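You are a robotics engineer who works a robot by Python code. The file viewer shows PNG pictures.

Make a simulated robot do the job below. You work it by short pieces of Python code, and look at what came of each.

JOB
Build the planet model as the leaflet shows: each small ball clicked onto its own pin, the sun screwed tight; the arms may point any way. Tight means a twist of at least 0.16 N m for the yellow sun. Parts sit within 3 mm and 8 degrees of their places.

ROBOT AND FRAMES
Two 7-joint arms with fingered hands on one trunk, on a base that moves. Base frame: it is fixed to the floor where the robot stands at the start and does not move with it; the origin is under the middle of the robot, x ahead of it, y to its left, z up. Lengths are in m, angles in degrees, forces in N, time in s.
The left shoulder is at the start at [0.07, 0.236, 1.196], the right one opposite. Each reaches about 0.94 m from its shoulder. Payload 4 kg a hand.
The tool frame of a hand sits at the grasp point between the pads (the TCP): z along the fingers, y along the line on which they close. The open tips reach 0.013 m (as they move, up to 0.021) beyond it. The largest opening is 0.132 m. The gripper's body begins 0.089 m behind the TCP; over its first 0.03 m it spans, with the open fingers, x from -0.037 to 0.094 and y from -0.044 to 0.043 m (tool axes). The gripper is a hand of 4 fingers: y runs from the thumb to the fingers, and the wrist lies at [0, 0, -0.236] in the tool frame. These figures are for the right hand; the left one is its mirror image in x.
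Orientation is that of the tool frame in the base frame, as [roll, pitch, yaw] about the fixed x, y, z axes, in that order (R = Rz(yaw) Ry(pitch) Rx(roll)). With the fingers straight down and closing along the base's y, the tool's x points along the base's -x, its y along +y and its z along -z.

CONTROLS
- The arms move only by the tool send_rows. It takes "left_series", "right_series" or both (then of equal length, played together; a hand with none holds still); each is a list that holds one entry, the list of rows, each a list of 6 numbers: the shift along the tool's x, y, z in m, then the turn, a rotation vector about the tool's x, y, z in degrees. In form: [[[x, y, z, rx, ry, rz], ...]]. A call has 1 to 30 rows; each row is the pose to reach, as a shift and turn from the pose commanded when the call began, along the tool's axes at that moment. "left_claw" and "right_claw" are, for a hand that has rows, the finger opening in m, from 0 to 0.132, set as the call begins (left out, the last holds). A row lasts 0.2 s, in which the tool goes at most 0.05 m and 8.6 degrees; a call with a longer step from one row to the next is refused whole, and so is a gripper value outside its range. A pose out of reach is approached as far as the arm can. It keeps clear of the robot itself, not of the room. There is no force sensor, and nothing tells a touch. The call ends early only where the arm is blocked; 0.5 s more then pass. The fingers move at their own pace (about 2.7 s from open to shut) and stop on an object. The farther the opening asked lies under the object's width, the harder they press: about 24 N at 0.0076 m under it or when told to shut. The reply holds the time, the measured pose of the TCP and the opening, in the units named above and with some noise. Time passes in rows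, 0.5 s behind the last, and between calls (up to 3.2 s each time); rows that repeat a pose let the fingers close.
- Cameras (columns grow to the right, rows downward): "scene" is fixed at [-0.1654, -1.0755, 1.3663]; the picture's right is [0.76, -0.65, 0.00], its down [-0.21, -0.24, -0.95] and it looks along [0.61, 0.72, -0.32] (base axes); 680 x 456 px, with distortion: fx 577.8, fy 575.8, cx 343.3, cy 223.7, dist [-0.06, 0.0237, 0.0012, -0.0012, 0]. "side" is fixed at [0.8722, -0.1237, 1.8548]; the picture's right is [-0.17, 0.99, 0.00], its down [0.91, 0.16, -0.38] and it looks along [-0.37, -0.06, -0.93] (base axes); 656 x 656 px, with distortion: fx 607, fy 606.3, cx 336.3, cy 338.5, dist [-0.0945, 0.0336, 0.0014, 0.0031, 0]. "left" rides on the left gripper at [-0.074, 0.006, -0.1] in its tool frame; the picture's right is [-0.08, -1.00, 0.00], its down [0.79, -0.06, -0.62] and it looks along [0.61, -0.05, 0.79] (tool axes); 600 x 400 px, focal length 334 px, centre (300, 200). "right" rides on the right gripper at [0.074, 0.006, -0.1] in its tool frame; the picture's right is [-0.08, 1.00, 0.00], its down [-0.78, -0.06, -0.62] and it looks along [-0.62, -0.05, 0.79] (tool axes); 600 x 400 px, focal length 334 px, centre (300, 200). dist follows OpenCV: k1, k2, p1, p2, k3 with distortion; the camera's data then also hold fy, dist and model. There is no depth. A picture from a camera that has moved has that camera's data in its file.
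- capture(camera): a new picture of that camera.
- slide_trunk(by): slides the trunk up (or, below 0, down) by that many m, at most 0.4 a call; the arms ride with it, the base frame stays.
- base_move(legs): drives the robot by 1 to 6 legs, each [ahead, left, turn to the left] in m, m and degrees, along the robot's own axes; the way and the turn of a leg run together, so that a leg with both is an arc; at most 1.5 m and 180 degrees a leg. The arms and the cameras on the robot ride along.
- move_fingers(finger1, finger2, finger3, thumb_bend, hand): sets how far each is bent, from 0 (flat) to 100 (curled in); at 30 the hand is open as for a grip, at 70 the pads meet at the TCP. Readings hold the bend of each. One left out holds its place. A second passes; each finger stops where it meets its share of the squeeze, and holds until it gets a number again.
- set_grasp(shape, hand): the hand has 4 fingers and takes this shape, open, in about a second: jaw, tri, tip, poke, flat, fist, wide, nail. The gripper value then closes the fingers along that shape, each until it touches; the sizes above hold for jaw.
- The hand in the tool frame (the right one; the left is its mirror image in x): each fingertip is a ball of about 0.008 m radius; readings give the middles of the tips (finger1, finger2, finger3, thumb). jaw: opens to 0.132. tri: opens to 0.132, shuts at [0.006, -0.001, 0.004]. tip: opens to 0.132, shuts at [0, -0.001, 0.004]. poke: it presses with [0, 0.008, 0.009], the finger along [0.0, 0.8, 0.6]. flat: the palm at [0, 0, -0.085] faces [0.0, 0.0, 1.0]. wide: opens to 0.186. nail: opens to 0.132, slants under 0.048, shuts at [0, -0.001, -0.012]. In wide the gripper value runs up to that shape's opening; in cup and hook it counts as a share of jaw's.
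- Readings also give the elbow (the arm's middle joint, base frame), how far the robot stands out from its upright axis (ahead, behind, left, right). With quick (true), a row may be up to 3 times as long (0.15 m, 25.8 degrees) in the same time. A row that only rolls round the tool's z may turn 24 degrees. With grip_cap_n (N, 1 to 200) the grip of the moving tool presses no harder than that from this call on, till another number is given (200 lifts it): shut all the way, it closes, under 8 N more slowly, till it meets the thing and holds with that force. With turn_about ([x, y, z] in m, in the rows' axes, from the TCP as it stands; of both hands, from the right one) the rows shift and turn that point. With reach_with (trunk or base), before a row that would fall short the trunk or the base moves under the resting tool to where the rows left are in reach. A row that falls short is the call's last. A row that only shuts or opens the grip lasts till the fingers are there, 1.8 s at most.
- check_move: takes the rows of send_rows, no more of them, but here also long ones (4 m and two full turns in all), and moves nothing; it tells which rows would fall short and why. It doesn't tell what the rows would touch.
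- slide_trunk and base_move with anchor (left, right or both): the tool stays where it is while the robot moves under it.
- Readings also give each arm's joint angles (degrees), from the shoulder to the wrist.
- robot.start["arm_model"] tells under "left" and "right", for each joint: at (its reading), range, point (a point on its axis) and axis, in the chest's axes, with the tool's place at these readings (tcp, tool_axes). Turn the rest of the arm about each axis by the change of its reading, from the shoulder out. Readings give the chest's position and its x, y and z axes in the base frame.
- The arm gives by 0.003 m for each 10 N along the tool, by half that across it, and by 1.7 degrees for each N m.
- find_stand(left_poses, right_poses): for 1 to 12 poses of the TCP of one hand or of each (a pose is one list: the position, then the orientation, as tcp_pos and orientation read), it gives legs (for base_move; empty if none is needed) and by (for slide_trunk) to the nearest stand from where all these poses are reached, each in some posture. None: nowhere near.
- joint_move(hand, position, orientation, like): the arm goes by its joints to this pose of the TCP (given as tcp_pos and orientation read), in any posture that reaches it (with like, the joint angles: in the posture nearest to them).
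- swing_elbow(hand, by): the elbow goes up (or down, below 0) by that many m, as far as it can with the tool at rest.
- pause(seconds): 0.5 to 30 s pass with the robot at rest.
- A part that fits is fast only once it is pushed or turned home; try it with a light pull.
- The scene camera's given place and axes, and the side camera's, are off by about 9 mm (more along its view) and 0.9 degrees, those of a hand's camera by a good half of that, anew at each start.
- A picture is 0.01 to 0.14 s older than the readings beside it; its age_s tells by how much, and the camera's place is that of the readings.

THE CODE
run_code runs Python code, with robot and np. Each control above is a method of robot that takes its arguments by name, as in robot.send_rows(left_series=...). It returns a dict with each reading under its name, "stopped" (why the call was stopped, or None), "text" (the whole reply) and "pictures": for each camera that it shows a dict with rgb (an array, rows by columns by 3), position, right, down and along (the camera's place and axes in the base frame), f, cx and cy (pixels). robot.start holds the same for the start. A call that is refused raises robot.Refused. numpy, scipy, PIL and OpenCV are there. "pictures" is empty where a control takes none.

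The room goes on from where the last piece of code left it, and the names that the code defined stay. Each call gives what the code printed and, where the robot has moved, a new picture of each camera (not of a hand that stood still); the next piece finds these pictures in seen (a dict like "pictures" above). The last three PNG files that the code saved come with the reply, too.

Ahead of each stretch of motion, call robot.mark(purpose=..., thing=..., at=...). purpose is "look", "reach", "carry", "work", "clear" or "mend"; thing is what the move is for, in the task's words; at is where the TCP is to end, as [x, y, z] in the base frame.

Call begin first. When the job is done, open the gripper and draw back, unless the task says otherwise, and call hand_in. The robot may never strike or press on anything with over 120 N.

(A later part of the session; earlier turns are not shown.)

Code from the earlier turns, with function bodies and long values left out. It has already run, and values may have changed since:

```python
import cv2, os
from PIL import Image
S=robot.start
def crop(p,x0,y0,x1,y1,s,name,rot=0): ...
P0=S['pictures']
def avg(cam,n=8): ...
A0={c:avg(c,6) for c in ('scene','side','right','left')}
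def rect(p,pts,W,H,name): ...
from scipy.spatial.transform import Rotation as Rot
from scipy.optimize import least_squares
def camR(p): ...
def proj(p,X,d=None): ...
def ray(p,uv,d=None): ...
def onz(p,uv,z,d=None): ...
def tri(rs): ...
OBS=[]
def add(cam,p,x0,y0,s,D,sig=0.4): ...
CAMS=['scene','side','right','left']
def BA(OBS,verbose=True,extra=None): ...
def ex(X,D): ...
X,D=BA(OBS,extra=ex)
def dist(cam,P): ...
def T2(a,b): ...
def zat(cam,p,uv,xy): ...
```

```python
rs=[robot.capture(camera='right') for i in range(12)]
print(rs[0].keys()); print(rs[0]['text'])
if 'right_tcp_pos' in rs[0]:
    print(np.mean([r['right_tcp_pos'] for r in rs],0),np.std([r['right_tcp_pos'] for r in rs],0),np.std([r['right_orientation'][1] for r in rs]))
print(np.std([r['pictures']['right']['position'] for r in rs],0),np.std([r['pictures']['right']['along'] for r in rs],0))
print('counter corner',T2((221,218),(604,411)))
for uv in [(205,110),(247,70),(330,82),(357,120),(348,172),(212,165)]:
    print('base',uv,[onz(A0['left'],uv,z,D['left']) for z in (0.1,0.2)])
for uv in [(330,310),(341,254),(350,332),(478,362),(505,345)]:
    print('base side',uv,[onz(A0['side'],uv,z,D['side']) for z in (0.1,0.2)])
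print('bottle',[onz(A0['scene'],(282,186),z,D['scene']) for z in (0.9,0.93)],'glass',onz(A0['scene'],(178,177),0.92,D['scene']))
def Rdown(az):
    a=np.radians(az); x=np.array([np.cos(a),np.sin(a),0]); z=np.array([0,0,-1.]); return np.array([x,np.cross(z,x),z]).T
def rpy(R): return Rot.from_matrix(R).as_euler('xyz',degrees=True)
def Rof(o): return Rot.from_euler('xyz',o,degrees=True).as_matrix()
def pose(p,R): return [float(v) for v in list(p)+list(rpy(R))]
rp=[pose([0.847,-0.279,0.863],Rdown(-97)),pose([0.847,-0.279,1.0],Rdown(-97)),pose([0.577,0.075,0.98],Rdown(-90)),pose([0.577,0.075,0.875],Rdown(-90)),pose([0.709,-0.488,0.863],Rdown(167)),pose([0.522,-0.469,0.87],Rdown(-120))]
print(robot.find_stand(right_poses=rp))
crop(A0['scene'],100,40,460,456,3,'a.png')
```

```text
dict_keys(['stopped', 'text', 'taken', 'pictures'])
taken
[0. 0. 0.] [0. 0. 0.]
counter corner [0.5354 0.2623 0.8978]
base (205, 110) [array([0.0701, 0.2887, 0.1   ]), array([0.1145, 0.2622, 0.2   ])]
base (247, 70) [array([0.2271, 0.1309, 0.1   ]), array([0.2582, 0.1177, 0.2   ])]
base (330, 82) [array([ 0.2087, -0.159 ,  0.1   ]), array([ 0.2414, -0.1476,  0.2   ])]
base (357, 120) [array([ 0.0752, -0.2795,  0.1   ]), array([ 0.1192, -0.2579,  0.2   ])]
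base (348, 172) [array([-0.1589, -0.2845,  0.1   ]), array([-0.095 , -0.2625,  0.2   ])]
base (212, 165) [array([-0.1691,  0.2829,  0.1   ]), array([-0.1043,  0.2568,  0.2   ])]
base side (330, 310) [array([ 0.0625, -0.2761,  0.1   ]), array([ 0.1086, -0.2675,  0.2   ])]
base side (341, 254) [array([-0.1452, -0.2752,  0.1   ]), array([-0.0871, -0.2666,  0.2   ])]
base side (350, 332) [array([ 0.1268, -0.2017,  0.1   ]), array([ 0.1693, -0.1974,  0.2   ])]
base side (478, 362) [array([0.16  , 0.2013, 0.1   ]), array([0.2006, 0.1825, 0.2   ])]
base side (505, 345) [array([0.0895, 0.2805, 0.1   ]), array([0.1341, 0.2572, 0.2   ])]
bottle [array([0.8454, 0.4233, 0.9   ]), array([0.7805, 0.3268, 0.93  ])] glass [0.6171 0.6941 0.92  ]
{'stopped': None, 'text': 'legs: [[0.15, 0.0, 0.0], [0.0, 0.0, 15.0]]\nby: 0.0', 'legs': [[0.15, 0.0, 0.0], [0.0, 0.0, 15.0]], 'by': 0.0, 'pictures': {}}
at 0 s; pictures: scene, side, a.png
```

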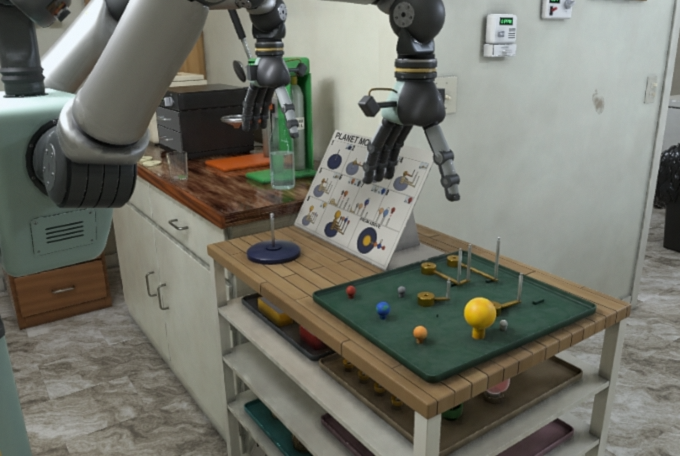

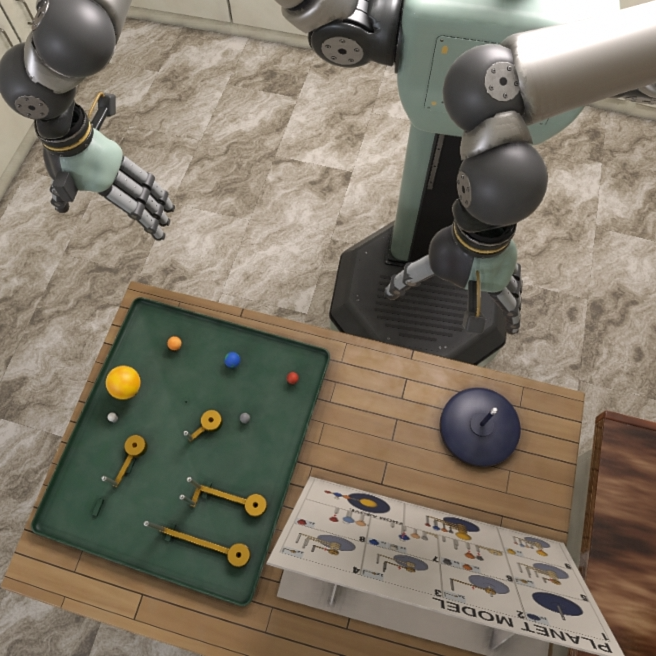

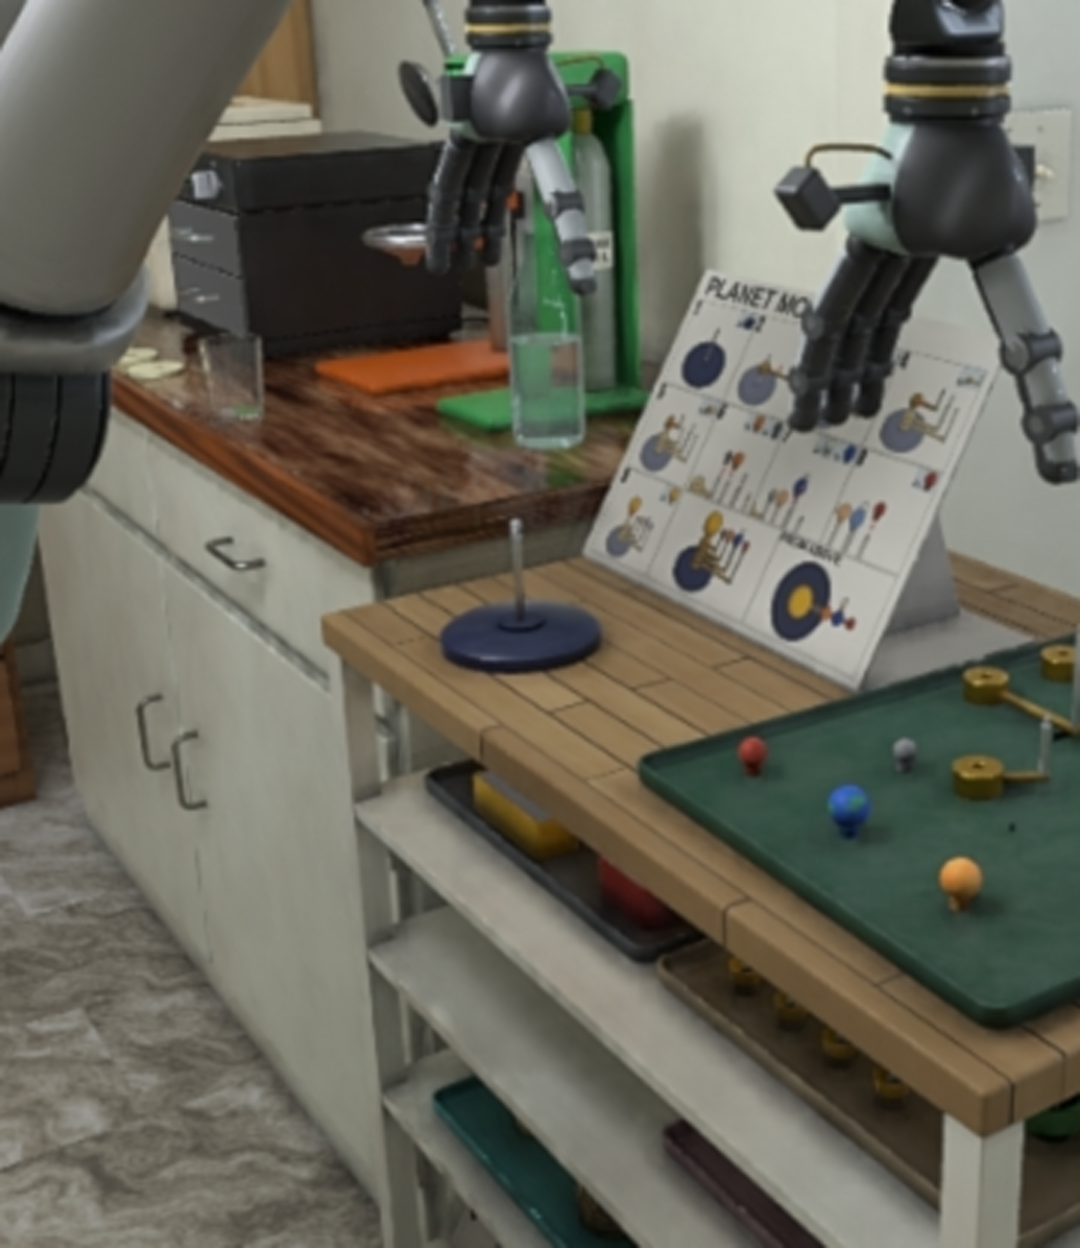

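```python
AM=S['arm_model']
def fk(h,q,full=False):
    m=AM[h]; R=np.eye(3); t=np.zeros(3); pts=[]
    for i in range(7):
        a=np.array(m['axis'][i],float); a/=np.linalg.norm(a); p=np.array(m['point'][i])
        pts.append(R@p+t)
        Ri=Rot.from_rotvec(a*np.radians(q[i]-m['at'][i])).as_matrix()
        t=R@(p-Ri@p)+t; R=R@Ri
    P=R@np.array(m['tcp'])+t; RR=R@np.array(m['tool_axes']).T
    return (P,RR,np.array(pts)) if full else (P,RR)
def ik(h,P,R,q0,chest):
    cp,cy=chest; Rc=Rot.from_euler('z',cy,degrees=True).as_matrix()
    Pl=Rc.T@(np.array(P)-cp); Rl=Rc.T@R
    lo,hi=np.array(AM[h]['range']).T; mid=(lo+hi)/2
    def f(q):
        p,r=fk(h,q)
        return np.concatenate([(p-Pl)*1000,Rot.from_matrix(r@Rl.T).as_rotvec()*300,(q-q0)*0.004,((q-mid)/(hi-lo)*2)**5*0.5])
    s=least_squares(f,np.clip(q0,lo+.1,hi-.1),bounds=(lo,hi),max_nfev=60)
    return s.x,np.linalg.norm(s.fun[:6])
TG=dict(h4=([0.847,-0.279,0.863],-97),h4up=([0.847,-0.279,1.0],-97),post=([0.577,0.075,0.98],-90),postlo=([0.577,0.075,0.875],-90),h2=([0.709,-0.488,0.863],167),h2b=([0.709,-0.488,0.863],-13),h1=([0.645,-0.372,0.863],143),orange=([0.522,-0.469,0.87],-120),pin=([0.577,-0.05,0.98],-120))
q0=np.array(AM['right']['at'])
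for st in [((0.12,0,1.196),0),((0.14,-0.05,1.196),0),((0.15,0.0,1.196),0),((0.14,0,1.10),0)]:
    print(st)
    for k,(P,az) in TG.items():
        q,e=ik('right',P,Rdown(az),q0,(np.array(st[0]),st[1])); print('  ',k,np.round(q),round(e,1))
print(fk('right',q0,True))
```

```text
((0.12, 0, 1.196), 0)
   h4 [-66. 147.  41.  77. -48.  23. -35.] 89.4
   h4up [-66. 147.  62.  67. -75.  22. -49.] 73.2
   post [-66. 147.  79. 122. -63.  15.   4.] 139.0
   postlo [-66. 147.  64. 124. -50.   7.   1.] 158.5
   h2 [-62. 139.  23.  72. -49.  34.  45.] 0.0
   h2b [ -60.  142.   16.   74.  -42.   36. -131.] 0.0
   h1 [-55. 136.  29.  99. -52.  19.  85.] 0.0
   orange [-26. 119.   1. 115. -54.  13. -24.] 0.0
   pin [-66. 147.  79. 119. -75.  18.  28.] 53.4
((0.14, -0.05, 1.196), 0)
   h4 [-66. 147.  45.  83. -50.  20. -31.] 91.1
   h4up [-66. 147.  66.  74. -75.  21. -42.] 73.5
   post [-66. 147.  80. 125. -58.  14.   8.] 172.0
   postlo [-66. 147.  65. 127. -47.   6.   4.] 192.1
   h2 [-59. 138.  26.  83. -51.  27.  51.] 0.0
   h2b [ -57.  140.   21.   84.  -46.   29. -127.] 0.0
   h1 [-55. 137.  33. 107. -53.  15.  93.] 0.0
   orange [-27. 120.   5. 124. -55.   9. -15.] 0.0
   pin [-66. 147.  80. 123. -70.  17.  34.] 83.6
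((0.15, 0.0, 1.196), 0)
   h4 [-66. 147.  42.  79. -50.  23. -34.] 69.9
   h4up [-66. 147.  64.  68. -78.  22. -48.] 53.7
   post [-66. 147.  81. 126. -63.  15.   8.] 134.8
   postlo [-66. 147.  65. 127. -50.   6.   4.] 154.5
   h2 [-57. 135.  21.  80. -49.  30.  45.] 0.0
   h2b [ -55.  139.   15.   81.  -42.   32. -131.] 0.0
   h1 [-51. 133.  27. 106. -52.  16.  87.] 0.0
   orange [-18. 118.  -7. 120. -55.  10. -24.] 0.0
   pin [-66. 147.  81. 124. -75.  18.  33.] 47.9
((0.14, 0, 1.1), 0)
   h4 [-66. 147.  56.  71. -69.  24. -44.] 60.7
   h4up [-60. 147.  67.  66. -84.  24. -52.] 74.4
   post [-60. 147.  88. 122. -69.  26.   8.] 134.2
   postlo [-66. 147.  79. 125. -62.  15.   6.] 137.0
   h2 [-49. 137.  24.  77. -62.  36.  39.] 0.0
   h2b [ -46.  140.   17.   79.  -54.   39. -137.] 0.0
   h1 [-41. 133.  30. 105. -62.  26.  84.] 0.0
   orange [ -6. 125.  -6. 120. -61.  23. -24.] 0.0
   pin [-59. 147.  88. 119. -83.  29.  29.] 50.8
(array([ 0.444 , -0.5007, -0.0317]), array([[-1.    ,  0.    ,  0.0052],
       [ 0.    ,  1.    , -0.0028],
       [-0.0052, -0.0028, -1.    ]]), array([[ 0.0663, -0.1601,  0.0008],
       [ 0.0663, -0.2333,  0.0009],
       [ 0.0814, -0.3001,  0.0795],
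       [ 0.1475, -0.4524,  0.2598],
       [ 0.4293, -0.4424,  0.2562],
       [ 0.4427, -0.5   ,  0.2047],
       [ 0.443 , -0.5002,  0.1497]]))
at 0 s; pictures: none, as the robot has not moved
```

```python
import time
rng=np.random.default_rng(0)
def fkf(h,q):
    m=AM[h]; R=np.eye(3); t=np.zeros(3); J=[];A=[]
    for i in range(7):
        a=_ax[h][i]; p=_pt[h][i]
        J.append(R@p+t); A.append(R@a)
        th=np.radians(q[i]-m['at'][i]); K=_K[h][i]
        Ri=np.eye(3)+np.sin(th)*K+(1-np.cos(th))*K@K
        t=R@(p-Ri@p)+t; R=R@Ri
    P=R@np.array(m['tcp'])+t; RR=R@np.array(m['tool_axes']).T
    J=np.array(J);A=np.array(A)
    return P,RR,np.vstack([np.cross(A,P-J).T,A.T]),J
_ax={h:[np.array(a)/np.linalg.norm(a) for a in AM[h]['axis']] for h in AM}; _pt={h:np.array(AM[h]['point']) for h in AM}
_K={h:[np.array([[0,-a[2],a[1]],[a[2],0,-a[0]],[-a[1],a[0],0]]) for a in _ax[h]] for h in AM}
def ik(h,P,R,q0,chest,center=0.0):
    cp,cy=chest; Rc=Rot.from_euler('z',cy,degrees=True).as_matrix()
    Pl=Rc.T@(np.array(P)-cp); Rl=Rc.T@R
    lo,hi=np.array(AM[h]['range']).T; mid=(lo+hi)/2
    def f(q):
        p,r,J,_=fkf(h,q)
        return np.concatenate([(p-Pl)*1000,Rot.from_matrix(r@Rl.T).as_rotvec()*300,(q-q0)*0.003,((q-mid)/(hi-lo)*2)**5*center])
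    def jac(q):
        p,r,J,_=fkf(h,q); J=J*np.pi/180
        return np.vstack([J[:3]*1000,J[3:]*300,np.eye(7)*0.003,np.diag(5*((q-mid)/(hi-lo)*2)**4*2/(hi-lo)*center)])
    s=least_squares(f,np.clip(q0,lo+.1,hi-.1),jac,bounds=(lo,hi),max_nfev=80)
    return s.x,np.linalg.norm(s.fun[:6])
def allik(h,P,R,chest,n=14):
    lo,hi=np.array(AM[h]['range']).T; out=[]
    for i in range(n):
        q,e=ik(h,P,R,rng.uniform(lo,hi),chest,2.0)
        if e<1 and not any(np.abs(q-o).max()<15 for o in out): out.append(q)
    return out
t0=time.time()
st=(np.array([0.15,0,1.196]),0)
for k,(P,az) in TG.items():
    print(k)
    for q in allik('right',P,Rdown(az),st): print('   ',np.round(q),'elbow',fkf('right',q)[3][3]+st[0])
print(time.time()-t0)
```

```text
h4
    [  98.   15. -129.   40.  -71.   33.  -55.] elbow [ 0.5576 -0.2989  1.2258]
    [  69.    7.   19.   23.  -84. -105. -103.] elbow [ 0.5471 -0.2885  1.1013]
    [  55.    0.   21.   53.  -48. -113. -140.] elbow [ 0.5182 -0.245   1.0226]
h4up
    [113.  -3. 141.  43.  72.  52.  59.] elbow [ 0.5449 -0.234   1.3139]
    [ 113.   11. -144.   42.  -74.   51.  -55.] elbow [ 0.5428 -0.2789  1.3109]
post
    [ 125.   -1. -111.  102.  -61.   30.   14.] elbow [ 0.507  -0.1956  1.3859]
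postlo
    [ 110.   -3. -114.  100.  -62.   16.   12.] elbow [ 0.5444 -0.1854  1.3051]
h2
    [106.   1. 121.  77.  63.  23. 114.] elbow [ 0.554  -0.2647  1.2783]
    [-57. 136.  20.  80. -48.  30.  46.] elbow [ 0.4471 -0.4669  1.3143]
    [ 108.   55. -125.   74.  -73.   15.   31.] elbow [ 0.432  -0.5027  1.2473]
h2b
    [106.   1. 121.  77.  63.  22. -66.] elbow [ 0.5543 -0.2643  1.2773]
    [ 109.   54. -128.   74.  -72.   16. -148.] elbow [ 0.4327 -0.5014  1.2512]
    [ -56.  137.   18.   81.  -46.   31. -133.] elbow [ 0.4482 -0.4644  1.317 ]
h1
    [118. -15. 134. 106.  49.  17. 130.] elbow [ 0.5269 -0.166   1.3405]
    [ 112.   58. -125.  103.  -72.    8.   80.] elbow [ 0.4134 -0.5144  1.2582]
    [-51. 133.  26. 106. -52.  16.  87.] elbow [ 0.4264 -0.4768  1.3318]
orange
    [116.  -5. 120. 120.  54.  11.   9.] elbow [ 0.5347 -0.2301  1.3392]
    [-18. 118.  -7. 120. -54.  11. -24.] elbow [ 0.2942 -0.5421  1.3391]
pin
    [ 127.   18. -115.  118.  -62.   26.   38.] elbow [ 0.4943 -0.3118  1.3923]
6.188765525817871
at 0 s; pictures: none, as the robot has not moved
```

```python
st=(np.array([0.154,0,1.196]),0); st0=(np.array([0.004,0,1.196]),0)
corner=np.array([0.853,-0.206,1.078])
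for az in (-97,-80,-115):
  for z in (0.864,0.95,1.05):
    q,e=ik('right',[0.847,-0.279,z],Rdown(az),np.array([105,15,-129,45,-71,33,-55.]),st,2.0)
    J=fkf('right',q)[3]+st[0]; print(az,z,np.round(q),round(e,1),'j5',J[4],'j6',J[5],np.linalg.norm(J[4:]-corner,axis=1))
qa=np.array(AM['right']['at'])
qb,e=ik('right',[0.79-0.15,-0.36,1.08],Rdown(-97),np.array([115,25,-129,60,-71,33,-40.]),st0,2.0); print(qb,e)
for s in np.linspace(0,1,9):
    p,r,_,J=fkf('right',qa+(qb-qa)*s); print(round(s,2),p+st0[0],r[:,2],'elbow',J[3]+st0[0])
# left ready pose
def Rleft(az,el):   # fingers point along azimuth az, el degrees below the horizontal; camera underneath
    a,e=np.radians([az,el]); z=np.array([np.cos(a)*np.cos(e),np.sin(a)*np.cos(e),-np.sin(e)])
    x=np.array([np.cos(a)*np.sin(e),np.sin(a)*np.sin(e),np.cos(e)]); return np.array([x,np.cross(z,x),z]).T
for az,el,P in [(-90,50,[0.577,0.18,0.972]),(-75,50,[0.55,0.176,0.972]),(-60,50,[0.525,0.166,0.972]),(-75,55,[0.565,0.125,0.865])]:
    print(az,el)
    for q in allik('left',P,Rleft(az,el),st,10): print('   ',np.round(q),'elbow',fkf('left',q)[3][3]+st[0],'j5',fkf('left',q)[3][4]+st[0])
```

```text
-97 0.864 [  99.   16. -128.   43.  -71.   31.  -54.] 0.0 j5 [ 0.827  -0.2433  1.1673] j6 [ 0.8469 -0.279   1.1004] [0.1002 0.0766 0.0802]
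-97 0.95 [ 109.   15. -135.   46.  -73.   41.  -53.] 0.0 j5 [ 0.8213 -0.2344  1.2456] j6 [ 0.8469 -0.279   1.1864] [0.1729 0.1308 0.0907]
-97 1.05 [ 115.    7. -147.   35.  -82.   57.  -65.] 1.6 j5 [ 0.8241 -0.2164  1.3283] j6 [ 0.8451 -0.279   1.286 ] [0.2522 0.2206 0.1697]
-80 0.864 [  99.   16. -128.   43.  -71.   31.  -71.] 0.0 j5 [ 0.827  -0.2433  1.1673] j6 [ 0.847  -0.279   1.1004] [0.1002 0.0766 0.0802]
-80 0.95 [ 109.   15. -135.   46.  -73.   41.  -70.] 0.0 j5 [ 0.8213 -0.2344  1.2456] j6 [ 0.8469 -0.279   1.1864] [0.1729 0.1308 0.0907]
-80 1.05 [ 115.    7. -147.   35.  -82.   57.  -82.] 1.6 j5 [ 0.8241 -0.2164  1.3283] j6 [ 0.8451 -0.279   1.286 ] [0.2522 0.2206 0.1697]
-115 0.864 [  99.   16. -128.   43.  -71.   31.  -36.] 0.0 j5 [ 0.827  -0.2433  1.1673] j6 [ 0.8469 -0.279   1.1004] [0.1002 0.0766 0.0802]
-115 0.95 [ 109.   15. -135.   46.  -73.   41.  -35.] 0.0 j5 [ 0.8213 -0.2344  1.2456] j6 [ 0.8469 -0.279   1.1864] [0.1729 0.1308 0.0907]
-115 1.05 [ 115.    7. -147.   35.  -82.   57.  -47.] 1.6 j5 [ 0.824  -0.2164  1.3283] j6 [ 0.8451 -0.279   1.286 ] [0.2522 0.2206 0.1697]
[ 129.0066   23.4118 -145.8325   59.5579  -77.8392   48.9579  -59.5763] 0.06266979568512049
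0.0 [ 0.448  -0.5007  1.1643] [ 0.0052 -0.0028 -1.    ] elbow [ 0.1515 -0.4524  1.4558]
0.12 [ 0.3884 -0.5866  1.1219] [ 0.141   0.2154 -0.9663] elbow [ 0.0781 -0.5193  1.3964]
0.25 [ 0.3648 -0.5996  1.031 ] [ 0.2274  0.4435 -0.867 ] elbow [ 0.0504 -0.5632  1.3082]
0.38 [ 0.3889 -0.5475  0.9412] [ 0.2203  0.6409 -0.7354] elbow [ 0.0759 -0.5811  1.2219]
0.5 [ 0.4396 -0.4586  0.8872] [ 0.1101  0.7622 -0.6379] elbow [ 0.1438 -0.5729  1.1669]
0.62 [ 0.492  -0.371   0.8745] [-0.0545  0.7671 -0.6392] elbow [ 0.2299 -0.5413  1.1608]
0.75 [ 0.5399 -0.3187  0.8957] [-0.1778  0.6325 -0.7539] elbow [ 0.3052 -0.4909  1.2052]
0.88 [ 0.5912 -0.3178  0.9562] [-0.1672  0.3639 -0.9163] elbow [ 0.346  -0.4271  1.2868]
1.0 [ 0.64 -0.36  1.08] [ 0.0002  0.     -1.    ] elbow [ 0.3392 -0.3548  1.3829]
-90 50
    [-34. 121.  22. 127. -25.  31. -22.] elbow [0.3476 0.5313 1.3349] j5 [0.5393 0.3633 1.2143]
    [ 98.  74. -95. 125. -57.  27. -30.] elbow [0.3466 0.5625 1.2103] j5 [0.5465 0.3638 1.2179]
    [136.  -6. 144. 124.  72.  23.   1.] elbow [0.478  0.2195 1.4304] j5 [0.5463 0.3788 1.208 ]
-75 50
    [-25. 109.  19. 139. -33.  16. -10.] elbow [0.2988 0.5634 1.2934] j5 [0.4783 0.3612 1.2133]
    [140.  -8. 142. 138.  70.  13.   2.] elbow [0.4615 0.212  1.4467] j5 [0.4813 0.3662 1.2114]
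    [ 83.  82. -78. 138. -55.  14. -13.] elbow [0.2999 0.5773 1.1923] j5 [0.4806 0.3619 1.214 ]
-60 50
-75 55
    [ 69.  66. -82. 132. -53.  -5. -16.] elbow [0.3788 0.5433 1.1402] j5 [0.5243 0.3025 1.1215]
    [-54. 132.  24. 133. -12.  -1.  -8.] elbow [0.4337 0.486  1.3164] j5 [0.5195 0.2999 1.1228]
at 0 s; pictures: none, as the robot has not moved
```

```python
CMD={h:(np.array(S[h+'_tcp_pos']),Rof(S[h+'_orientation'])) for h in('left','right')}
LOG=[]
def show(r,hs=('right',)):
    LOG.append(r)
    print('t',r.get('t'),'stopped',r['stopped'])
    for h in hs:
        p=np.array(r[h+'_tcp_pos']); R=Rof(r[h+'_orientation'])
        print(h,p,r[h+'_orientation'],'err mm',np.round((p-CMD[h][0])*1000,1),'deg',np.round(Rot.from_matrix(R@CMD[h][1].T).as_rotvec(degrees=True),2),'w',r[h+'_gripper_width'],'bend',r[h+'_bend'])
        print('   q',r[h+'_joint angles'],'tips',r[h+'_fingertips'])
    print('   chest',r['chest position'],r['robot x, y, heading'])
def dense(hand,wps,blend):
    p0,R0=CMD[hand]; V=[np.r_[p0,0,0,0]]
    for p,R in wps: V.append(np.r_[p,Rot.from_matrix(R0.T@R).as_rotvec(degrees=True)])
    V=np.array(V); out=[V[0]]
    for i in range(1,len(V)-1):
        a,b,c=V[i-1],V[i],V[i+1]; bl=blend[i-1] if np.ndim(blend) else blend
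        fa=min(.5,bl/max(1e-6,np.linalg.norm((b-a)[:3]))); fc=min(.5,bl/max(1e-6,np.linalg.norm((c-b)[:3])))
        A=b+(a-b)*fa; C=b+(c-b)*fc
        out+=list(np.linspace(out[-1],A,30)[1:])
        out+=[(1-t)**2*A+2*t*(1-t)*b+t*t*C for t in np.linspace(0,1,30)[1:]]
    out+=list(np.linspace(out[-1],V[-1],30)[1:])
    return np.array(out)
def plan(hand,wps,v=0.042,w=7.5,blend=0.04,n=None,ramp=2.5):
    Dn=dense(hand,wps,blend); d=np.diff(Dn,axis=0)
    c=np.r_[0,np.cumsum(np.maximum(np.linalg.norm(d[:,:3],axis=1)/v,np.linalg.norm(d[:,3:],axis=1)/w)+1e-9)]
    def prof(n):
        k=np.arange(n)+.5; return np.minimum(1,np.minimum(k,n-k)/ramp)
    if n is None:
        n=1
        while prof(n).sum()<c[-1]: n+=1
    s=np.cumsum(prof(n)); s=s/s[-1]*c[-1]
    W=np.array([np.interp(s,c,Dn[:,j]) for j in range(6)]).T
    p0,R0=CMD[hand]
    return [[float(x) for x in np.r_[R0.T@(q[:3]-p0),q[3:]]] for q in W]
def endpose(hand,row):
    p0,R0=CMD[hand]; return (p0+R0@np.array(row[:3]),R0@Rot.from_rotvec(row[3:],degrees=True).as_matrix())
def send(right=None,left=None,**kw):
    a={}
    if right is not None: a['right_series']=[right]
    if left is not None: a['left_series']=[left]
    r=robot.send_rows(**a,**kw)
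    for h,rw in(('right',right),('left',left)):
        if rw is not None: CMD[h]=endpose(h,rw[-1])
    show(r,[h for h,rw in(('right',right),('left',left)) if rw is not None])
    if r['stopped']: print(r['text'])
    return r
def camoff(r,h,p):
    R=Rof(r[h+'_orientation']); return R.T@(p['position']-np.array(r[h+'_tcp_pos'])), R.T@camR(p)
for h in('left','right'): print(camoff(S,h,P0[h]))
Pp=[0.66,-0.33,1.07]
qb,e=ik('right',Pp,Rdown(-97),np.array([120,25,-135,60,-71,33,-40.]),st0,2.0); print(qb,e)
robot.mark(purpose='reach',thing='longest arm',at=Pp)
try:
    r=robot.joint_move(hand='right',position=Pp,orientation=[float(a) for a in rpy(Rdown(-97))],like=[float(a) for a in qb])
    CMD['right']=(np.array(Pp),Rdown(-97)); show(r,('right','left')); print(r['text'])
except robot.Refused as e: print('refused',e)
```

```text
(array([-0.0732,  0.0067, -0.0997]), array([[-0.0769,  0.7853,  0.6143],
       [-0.997 , -0.06  , -0.048 ],
       [-0.0008, -0.6162,  0.7876]]))
(array([ 0.0757,  0.0056, -0.0985]), array([[-0.0774, -0.7841, -0.6157],
       [ 0.997 , -0.0599, -0.0491],
       [ 0.0016, -0.6177,  0.7864]]))
[ 125.4661   18.6205 -145.6759   54.6643  -76.7967   51.1487  -57.9527] 0.07190962175303771
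t 7.0 stopped None
right [ 0.6601 -0.3307  1.0702] [-179.9, -0.1, -97.1] err mm [ 0.1 -0.7  0.2] deg [-0.11 -0.09 -0.1 ] w 0.132 bend [30.0, 30.0, 30.0, 30.0]
   q [126.7, 19.3, -144.4, 56.3, -77.6, 49.9, -57.3] tips [[0.023, 0.0737, 0.0055], [-0.0002, 0.0736, 0.0049], [-0.0223, 0.0742, 0.0053], [-0.0002, -0.0748, 0.0047]]
left [ 0.5184 -0.0328  1.1796] [179.9, -0.1, 180.0] err mm [-0.3 -0.1  0.2] deg [0. 0. 0.] w 0.1318 bend [30.0, 30.0, 30.0, 30.0]
   q [140.3, -4.9, -116.1, 69.9, -84.2, 56.6, -114.6] tips [[-0.0237, 0.0738, 0.0053], [0.0002, 0.0743, 0.0055], [0.0232, 0.0743, 0.005], [0.0001, -0.077, 0.0038]]
   chest [0.0049, -0.002, 1.1949] [-0.0008, 0.0021, -0.0]
t: 7.0
left_tcp_pos: [0.5184, -0.0328, 1.1796]
left_orientation: [179.9, -0.1, 180.0]
left_gripper_width: 0.1318
left_shape: jaw
left_bend: [30.0, 30.0, 30.0, 30.0]
left_fingertips: [[-0.0237, 0.0738, 0.0053], [0.0002, 0.0743, 0.0055], [0.0232, 0.0743, 0.005], [0.0001, -0.077, 0.0038]]
left_joint angles: [140.3, -4.9, -116.1, 69.9, -84.2, 56.6, -114.6]
left_elbow: [0.3002, 0.1787, 1.4491]
right_tcp_pos: [0.6601, -0.3307, 1.0702]
right_orientation: [-179.9, -0.1, -97.1]
right_gripper_width: 0.132
right_shape: jaw
right_bend: [30.0, 30.0, 30.0, 30.0]
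right_fingertips: [[0.023, 0.0737, 0.0055], [-0.0002, 0.0736, 0.0049], [-0.0223, 0.0742, 0.0053], [-0.0002, -0.0748, 0.0047]]
right_joint angles: [126.7, 19.3, -144.4, 56.3, -77.6, 49.9, -57.3]
right_elbow: [0.3531, -0.333, 1.3729]
trunk travel left (down, up): [-0.675, 0.265]
robot x, y, heading: [-0.0008, 0.0021, -0.0]
stands out: [0.748, 0.288, 0.296, 0.43]
chest position: [0.0049, -0.002, 1.1949]
chest axes: [[1.0, 0.0, -0.0039], [0.0, 1.0, 0.0013], [0.0039, -0.0013, 1.0]]
at 7 s; pictures: scene, right, side
```

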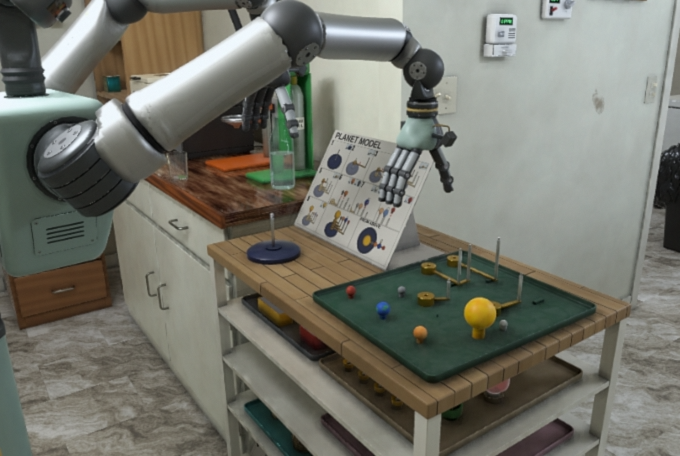

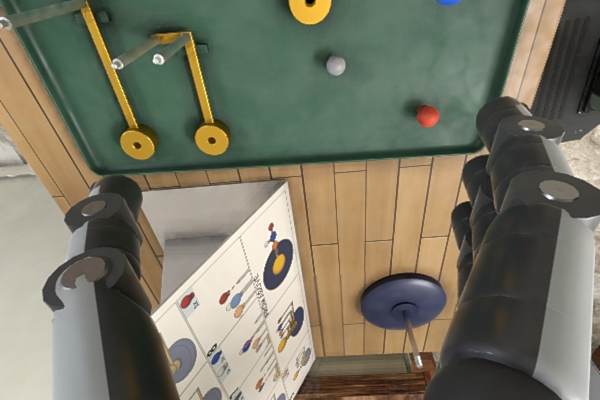

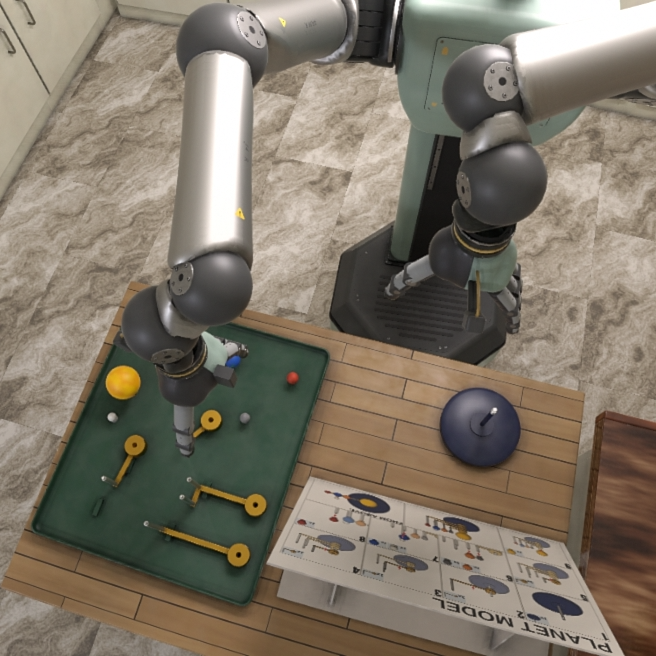

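```python
R1=avg('right',5); print(camoff(r,'right',R1)); print(R1['position'],seen['right']['position'])
crop(R1,0,0,250,180,6,'a.png')
crop(R1,270,0,470,140,6,'b.png')
crop(R1,350,260,460,380,8,'c.png')
sd=seen['side']
print('box',[onz(sd,(226,376),z,D['side']) for z in (1.18,1.2,1.22)])
```

```text
(array([ 0.0734,  0.0062, -0.0996]), array([[-0.0777, -0.7849, -0.6147],
       [ 0.997 , -0.0618, -0.0471],
       [-0.001 , -0.6165,  0.7873]]))
[ 0.6447 -0.4026  1.1699] [ 0.6447 -0.4026  1.1699]
box [array([ 0.6639, -0.2873,  1.18  ]), array([ 0.67  , -0.2824,  1.2   ]), array([ 0.6761, -0.2776,  1.22  ])]
at 7 s; pictures: a.png, b.png, c.png
```

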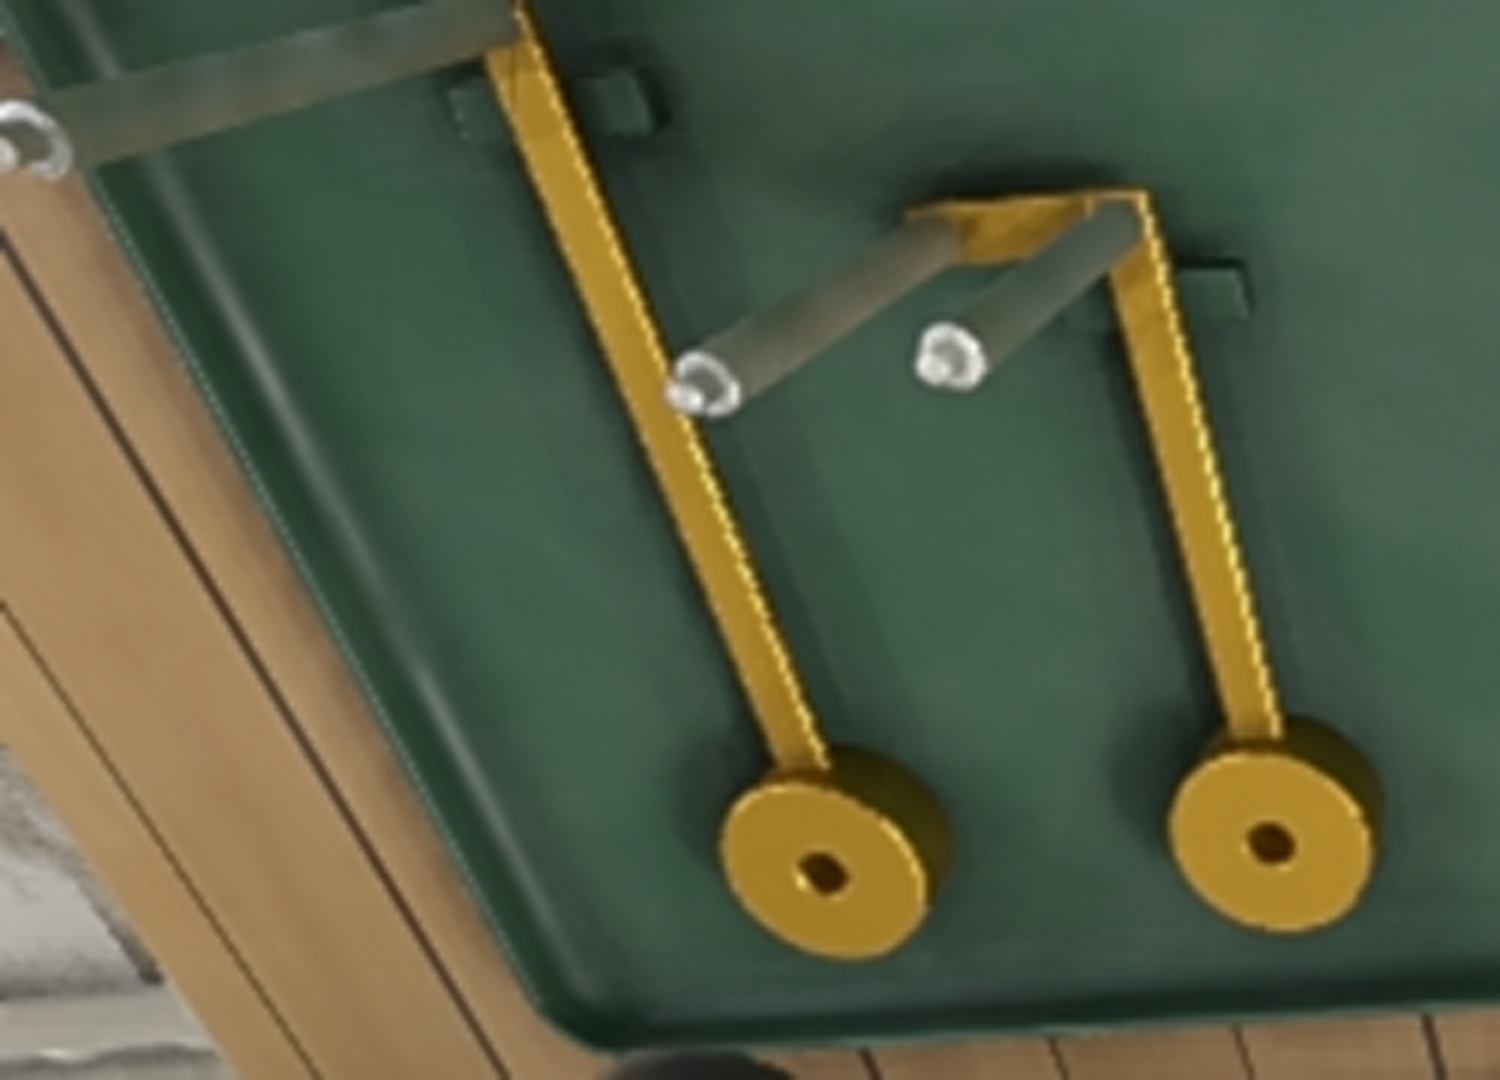

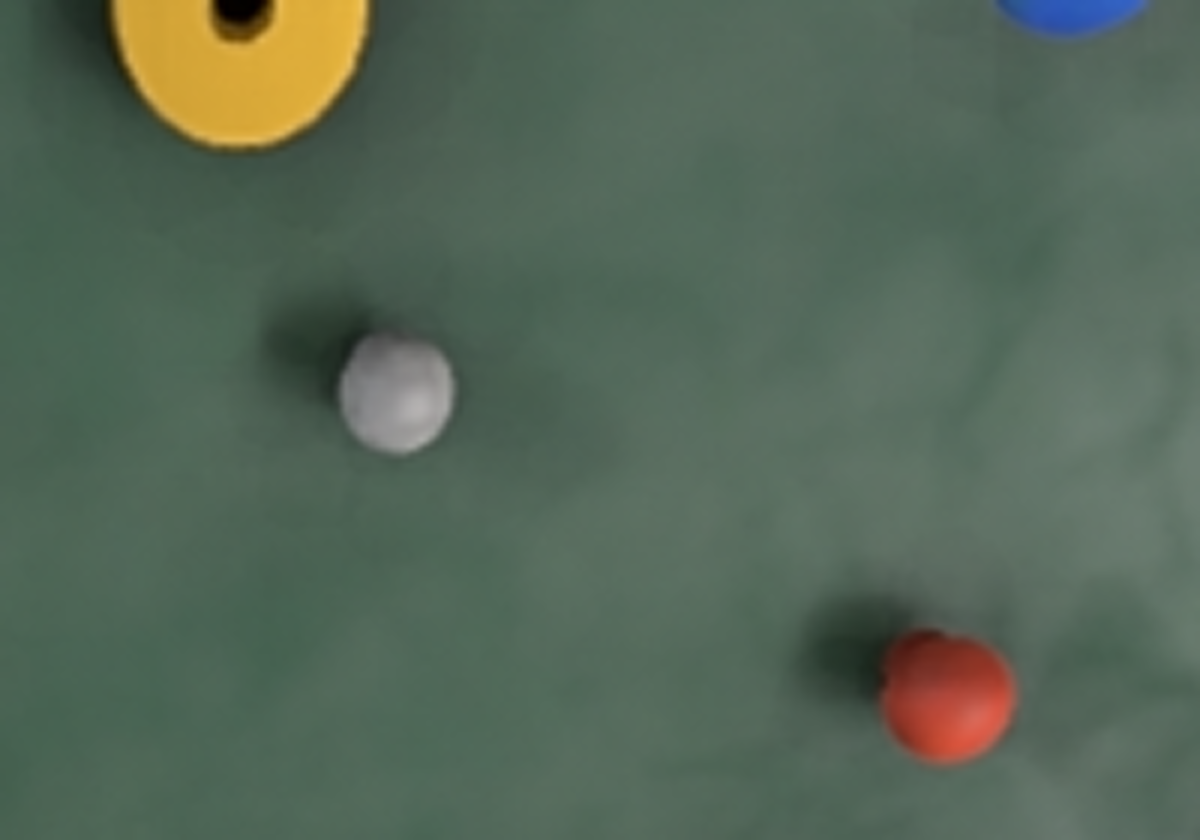

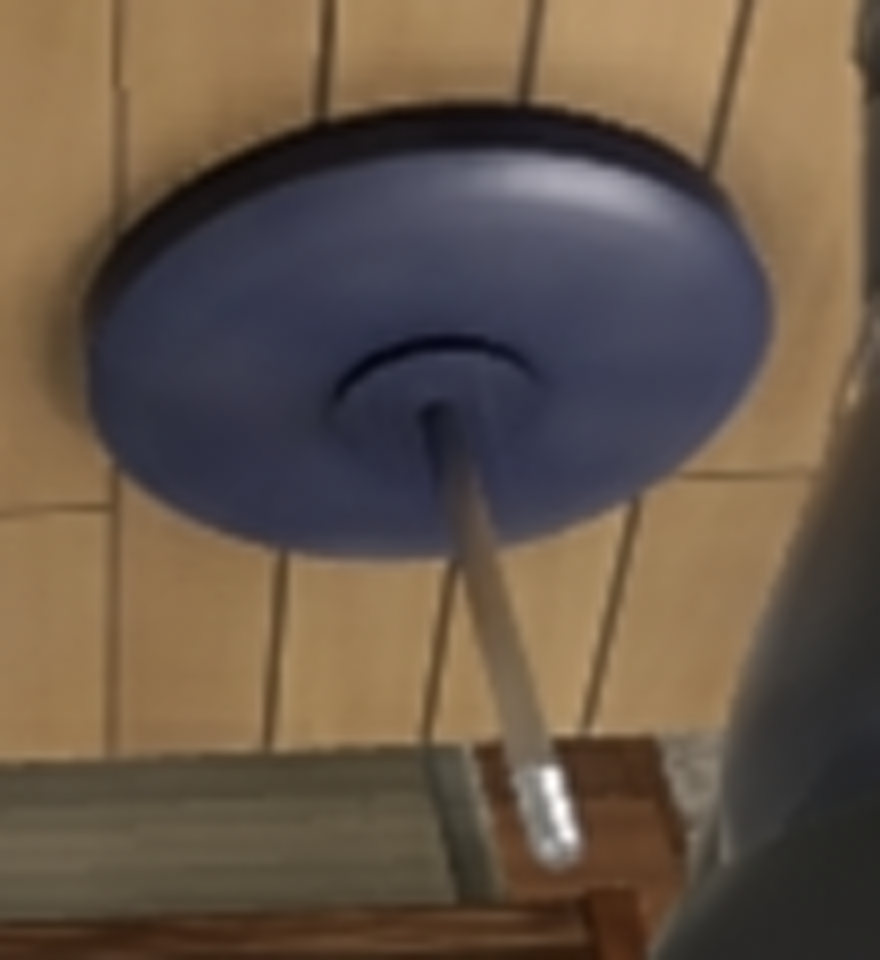

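```python
add('right',R1,0,0,6,dict(h4=(823,874),h3=(1270,844),pm=(686,396),p3=(934,369)))
add('right',R1,270,0,6,dict(grey=(397,395),red=(949,699),h1=(241,10)))
add('right',R1,350,260,8,dict(ptop=(556,848),pbot=(437,416)),0.6)
X,D=BA(OBS,extra=ex)
robot.mark(purpose='reach',thing='longest arm',at=[0.81,-0.33,1.07])
r=robot.base_move(legs=[[0.15,0,0]])
for h in('left','right'): CMD[h]=(np.array(r[h+'_tcp_pos']),Rof(r[h+'_orientation']))
show(r,('right','left'))
```

```text
scene [ 0.577  -0.0148  1.8078] [ 0.2955 -0.2706  0.8069]
side [-0.2662 -0.4019 11.6662] [0.2749 0.3792 0.0119]
right [ 0.7694 -1.4908 -3.5987] [ 0.6589 -0.1948 -0.2135]
left [-3.9372 -1.3915 -0.6756] [ 0.0876 -0.0684 -0.0944]
blue [ 0.5343 -0.3573  0.8611] sd [0.6875 0.7173 3.7799] [('side', [0.0, 0.2]), ('scene', [-0.2, 0.1]), ('right', [-0.0, -0.0]), ('left', [0.4, 0.2])]
grey [ 0.6302 -0.3142  0.8558] sd [1.101  0.7488 3.8885] [('side', [0.2, -0.1]), ('scene', [0.1, -0.0]), ('right', [-0.1, -0.0]), ('right', [-0.0, 0.0])]
h1 [ 0.6441 -0.369   0.8587] sd [1.1826 0.8721 3.9457] [('side', [0.1, 0.1]), ('scene', [0.0, -0.3]), ('right', [0.0, 0.1]), ('right', [0.1, -0.1])]
h2 [ 0.7079 -0.485   0.8588] sd [1.7358 1.6026 3.9554] [('side', [0.2, 0.1]), ('right', [-0.2, -0.0])]
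h3 [ 0.7673 -0.2664  0.8587] sd [2.0047 1.2123 3.9644] [('side', [0.1, -0.0]), ('scene', [-0.1, -0.1]), ('right', [-0.1, -0.1])]
h4 [ 0.8463 -0.2761  0.8588] sd [2.5238 1.4491 3.9736] [('side', [0.2, 0.0]), ('scene', [0.3, -0.0]), ('right', [-0.2, -0.2]), ('right', [0.0, 0.1])]
moon [ 0.6677 -0.5393  0.8529] sd [1.6544 1.845  3.9478] [('side', [-0.1, 0.0]), ('scene', [-0.1, 0.0])]
orange [ 0.5205 -0.4667  0.8591] sd [0.8286 1.144  3.8259] [('side', [-0.0, 0.0]), ('scene', [0.0, -0.0]), ('right', [0.0, -0.1])]
p1 [ 0.6804 -0.3969  0.8938] sd [1.5058 1.1631 3.8314] [('side', [-0.1, -0.1]), ('scene', [0.1, 0.3]), ('right', [0.2, 0.1])]
p2 [ 0.7756 -0.5002  0.9112] sd [2.1539 1.8249 3.8277] [('side', [-0.1, 0.0]), ('scene', [0.0, -0.0]), ('right', [0.1, -0.1])]
p3 [ 0.7554 -0.3634  0.9301] sd [1.9316 1.2258 3.7548] [('side', [-0.0, 0.1]), ('scene', [-0.0, 0.1]), ('right', [0.1, 0.1]), ('right', [0.1, -0.1])]
p4 [ 0.8306 -0.4049  0.9476] sd [2.4293 1.605  3.7729] [('side', [-0.1, 0.0]), ('scene', [-0.1, 0.0]), ('right', [0.0, -0.0])]
pbot [0.5749 0.0792 0.8572] sd [1.7219 2.6854 4.1292] [('side', [-0.0, -0.1]), ('scene', [-0.0, -0.2]), ('right', [-0.2, -0.4])]
pm [ 0.7831 -0.3669  0.9339] sd [2.1234 1.3274 3.7592] [('side', [-0.2, -0.1]), ('scene', [-0.0, 0.3]), ('right', [0.0, 0.0]), ('right', [-0.0, 0.1])]
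ptop [0.5749 0.079  0.9436] sd [1.729  2.671  3.8405] [('side', [-0.0, 0.3]), ('scene', [-0.3, 0.1]), ('right', [0.2, 0.2])]
red [ 0.5476 -0.249   0.8582] sd [0.7508 0.7236 3.9089] [('side', [-0.1, -0.3]), ('scene', [0.2, -0.0]), ('left', [-0.7, -0.4]), ('right', [-0.0, 0.0])]
sun [ 0.614  -0.5239  0.8873] sd [1.312  1.589  3.7832] [('side', [0.1, 0.0]), ('scene', [0.0, -0.1]), ('right', [-0.1, -0.0])]
t 9.0 stopped None
right [ 0.8134 -0.3298  1.0694] [179.9, -0.1, -97.1] err mm [0. 0. 0.] deg [0. 0. 0.] w 0.132 bend [30.0, 30.0, 30.0, 30.0]
   q [126.6, 19.2, -144.3, 56.3, -77.6, 49.8, -57.2] tips [[0.023, 0.0737, 0.0055], [-0.0002, 0.0736, 0.0049], [-0.0223, 0.0742, 0.0053], [-0.0002, -0.0748, 0.0047]]
left [ 0.6708 -0.0338  1.1774] [179.9, -0.2, 179.9] err mm [0. 0. 0.] deg [0. 0. 0.] w 0.1318 bend [30.0, 30.0, 30.0, 30.0]
   q [140.2, -4.9, -116.2, 69.8, -84.2, 56.7, -114.6] tips [[-0.0237, 0.0738, 0.0053], [0.0002, 0.0743, 0.0055], [0.0232, 0.0743, 0.005], [0.0001, -0.077, 0.0038]]
   chest [0.1569, -0.0022, 1.1952] [0.1517, -0.0019, -0.0]
at 9 s; pictures: scene, right, left, side
```

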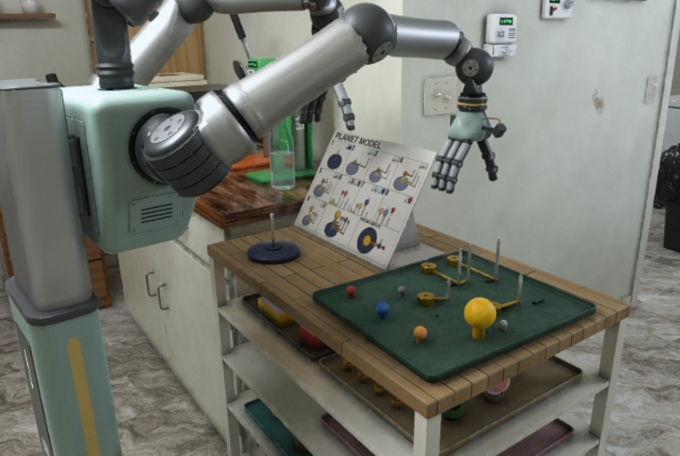

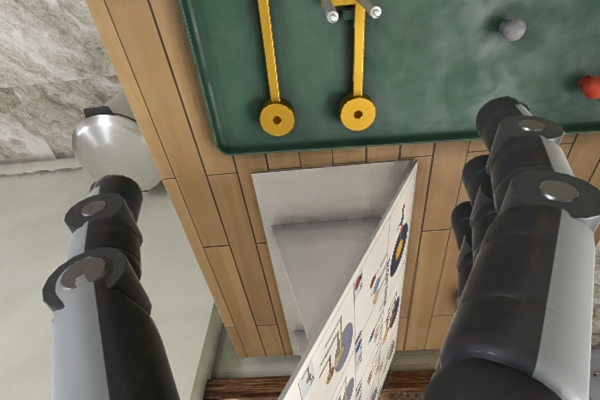

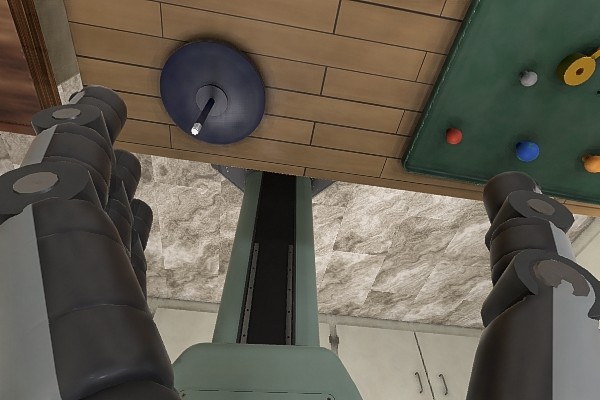

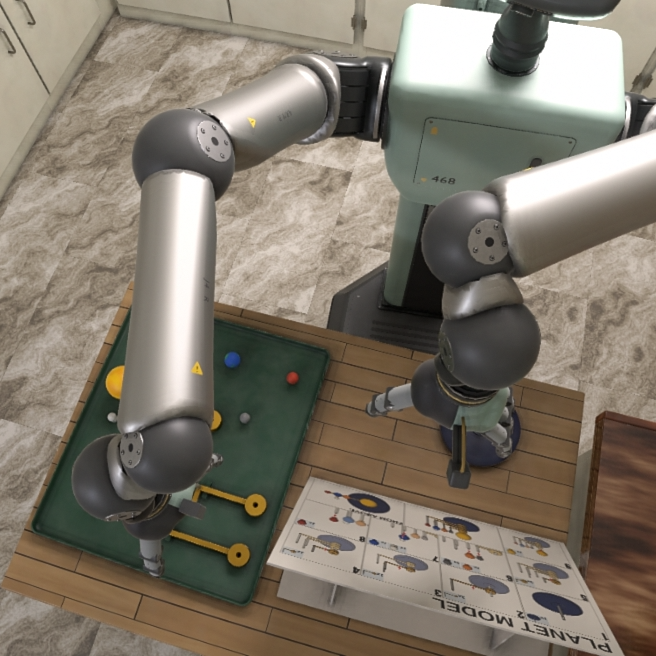

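```python
R2=avg('right',5); L2=avg('left',5)
print(camoff(r,'right',R2)[0],camoff(r,'left',L2)[0])
im=np.hstack([R2['rgb'][0:150,240:400],R2['rgb'][0:150,480:600]])
crop(im,0,0,280,150,5,'a.png')
im=np.hstack([L2['rgb'][30:190,150:280],L2['rgb'][30:190,430:600]])
crop(im,0,0,300,160,5,'b.png')
def toolcam(h,p,r):
    R=Rof(r[h+'_orientation']); t=np.array(r[h+'_tcp_pos']); return R,t
def drawpts(p,pts,d,rad=0.008,s=2,name='c.png',box=None):
    im=cv2.resize(p['rgb'],None,fx=s,fy=s,interpolation=cv2.INTER_CUBIC)
    for P,ra in zip(pts,np.broadcast_to(rad,len(pts))):
        v=P-p['position']; v/=np.linalg.norm(v); a=np.cross(v,[0.3,0.2,1]); a/=np.linalg.norm(a); b=np.cross(v,a)
        th=np.linspace(0,2*np.pi,40); uv=proj(p,P+ra*(np.outer(np.cos(th),a)+np.outer(np.sin(th),b)),d)
        cv2.polylines(im,[np.int32((uv*s-.5)*16)],True,(255,0,0),1,cv2.LINE_AA,4)
    if box: im=im[box[1]*s:box[3]*s,box[0]*s:box[2]*s]
    Image.fromarray(im).save(name)
R,t=toolcam('right',R2,r)
drawpts(R2,[t+R@np.array(f) for f in r['right_fingertips']],D['right'],s=3,box=(40,60,600,300))
```

```text
[ 0.0731  0.0081 -0.0984] [-0.0756  0.0067 -0.1012]
at 9 s; pictures: a.png, b.png, c.png
```

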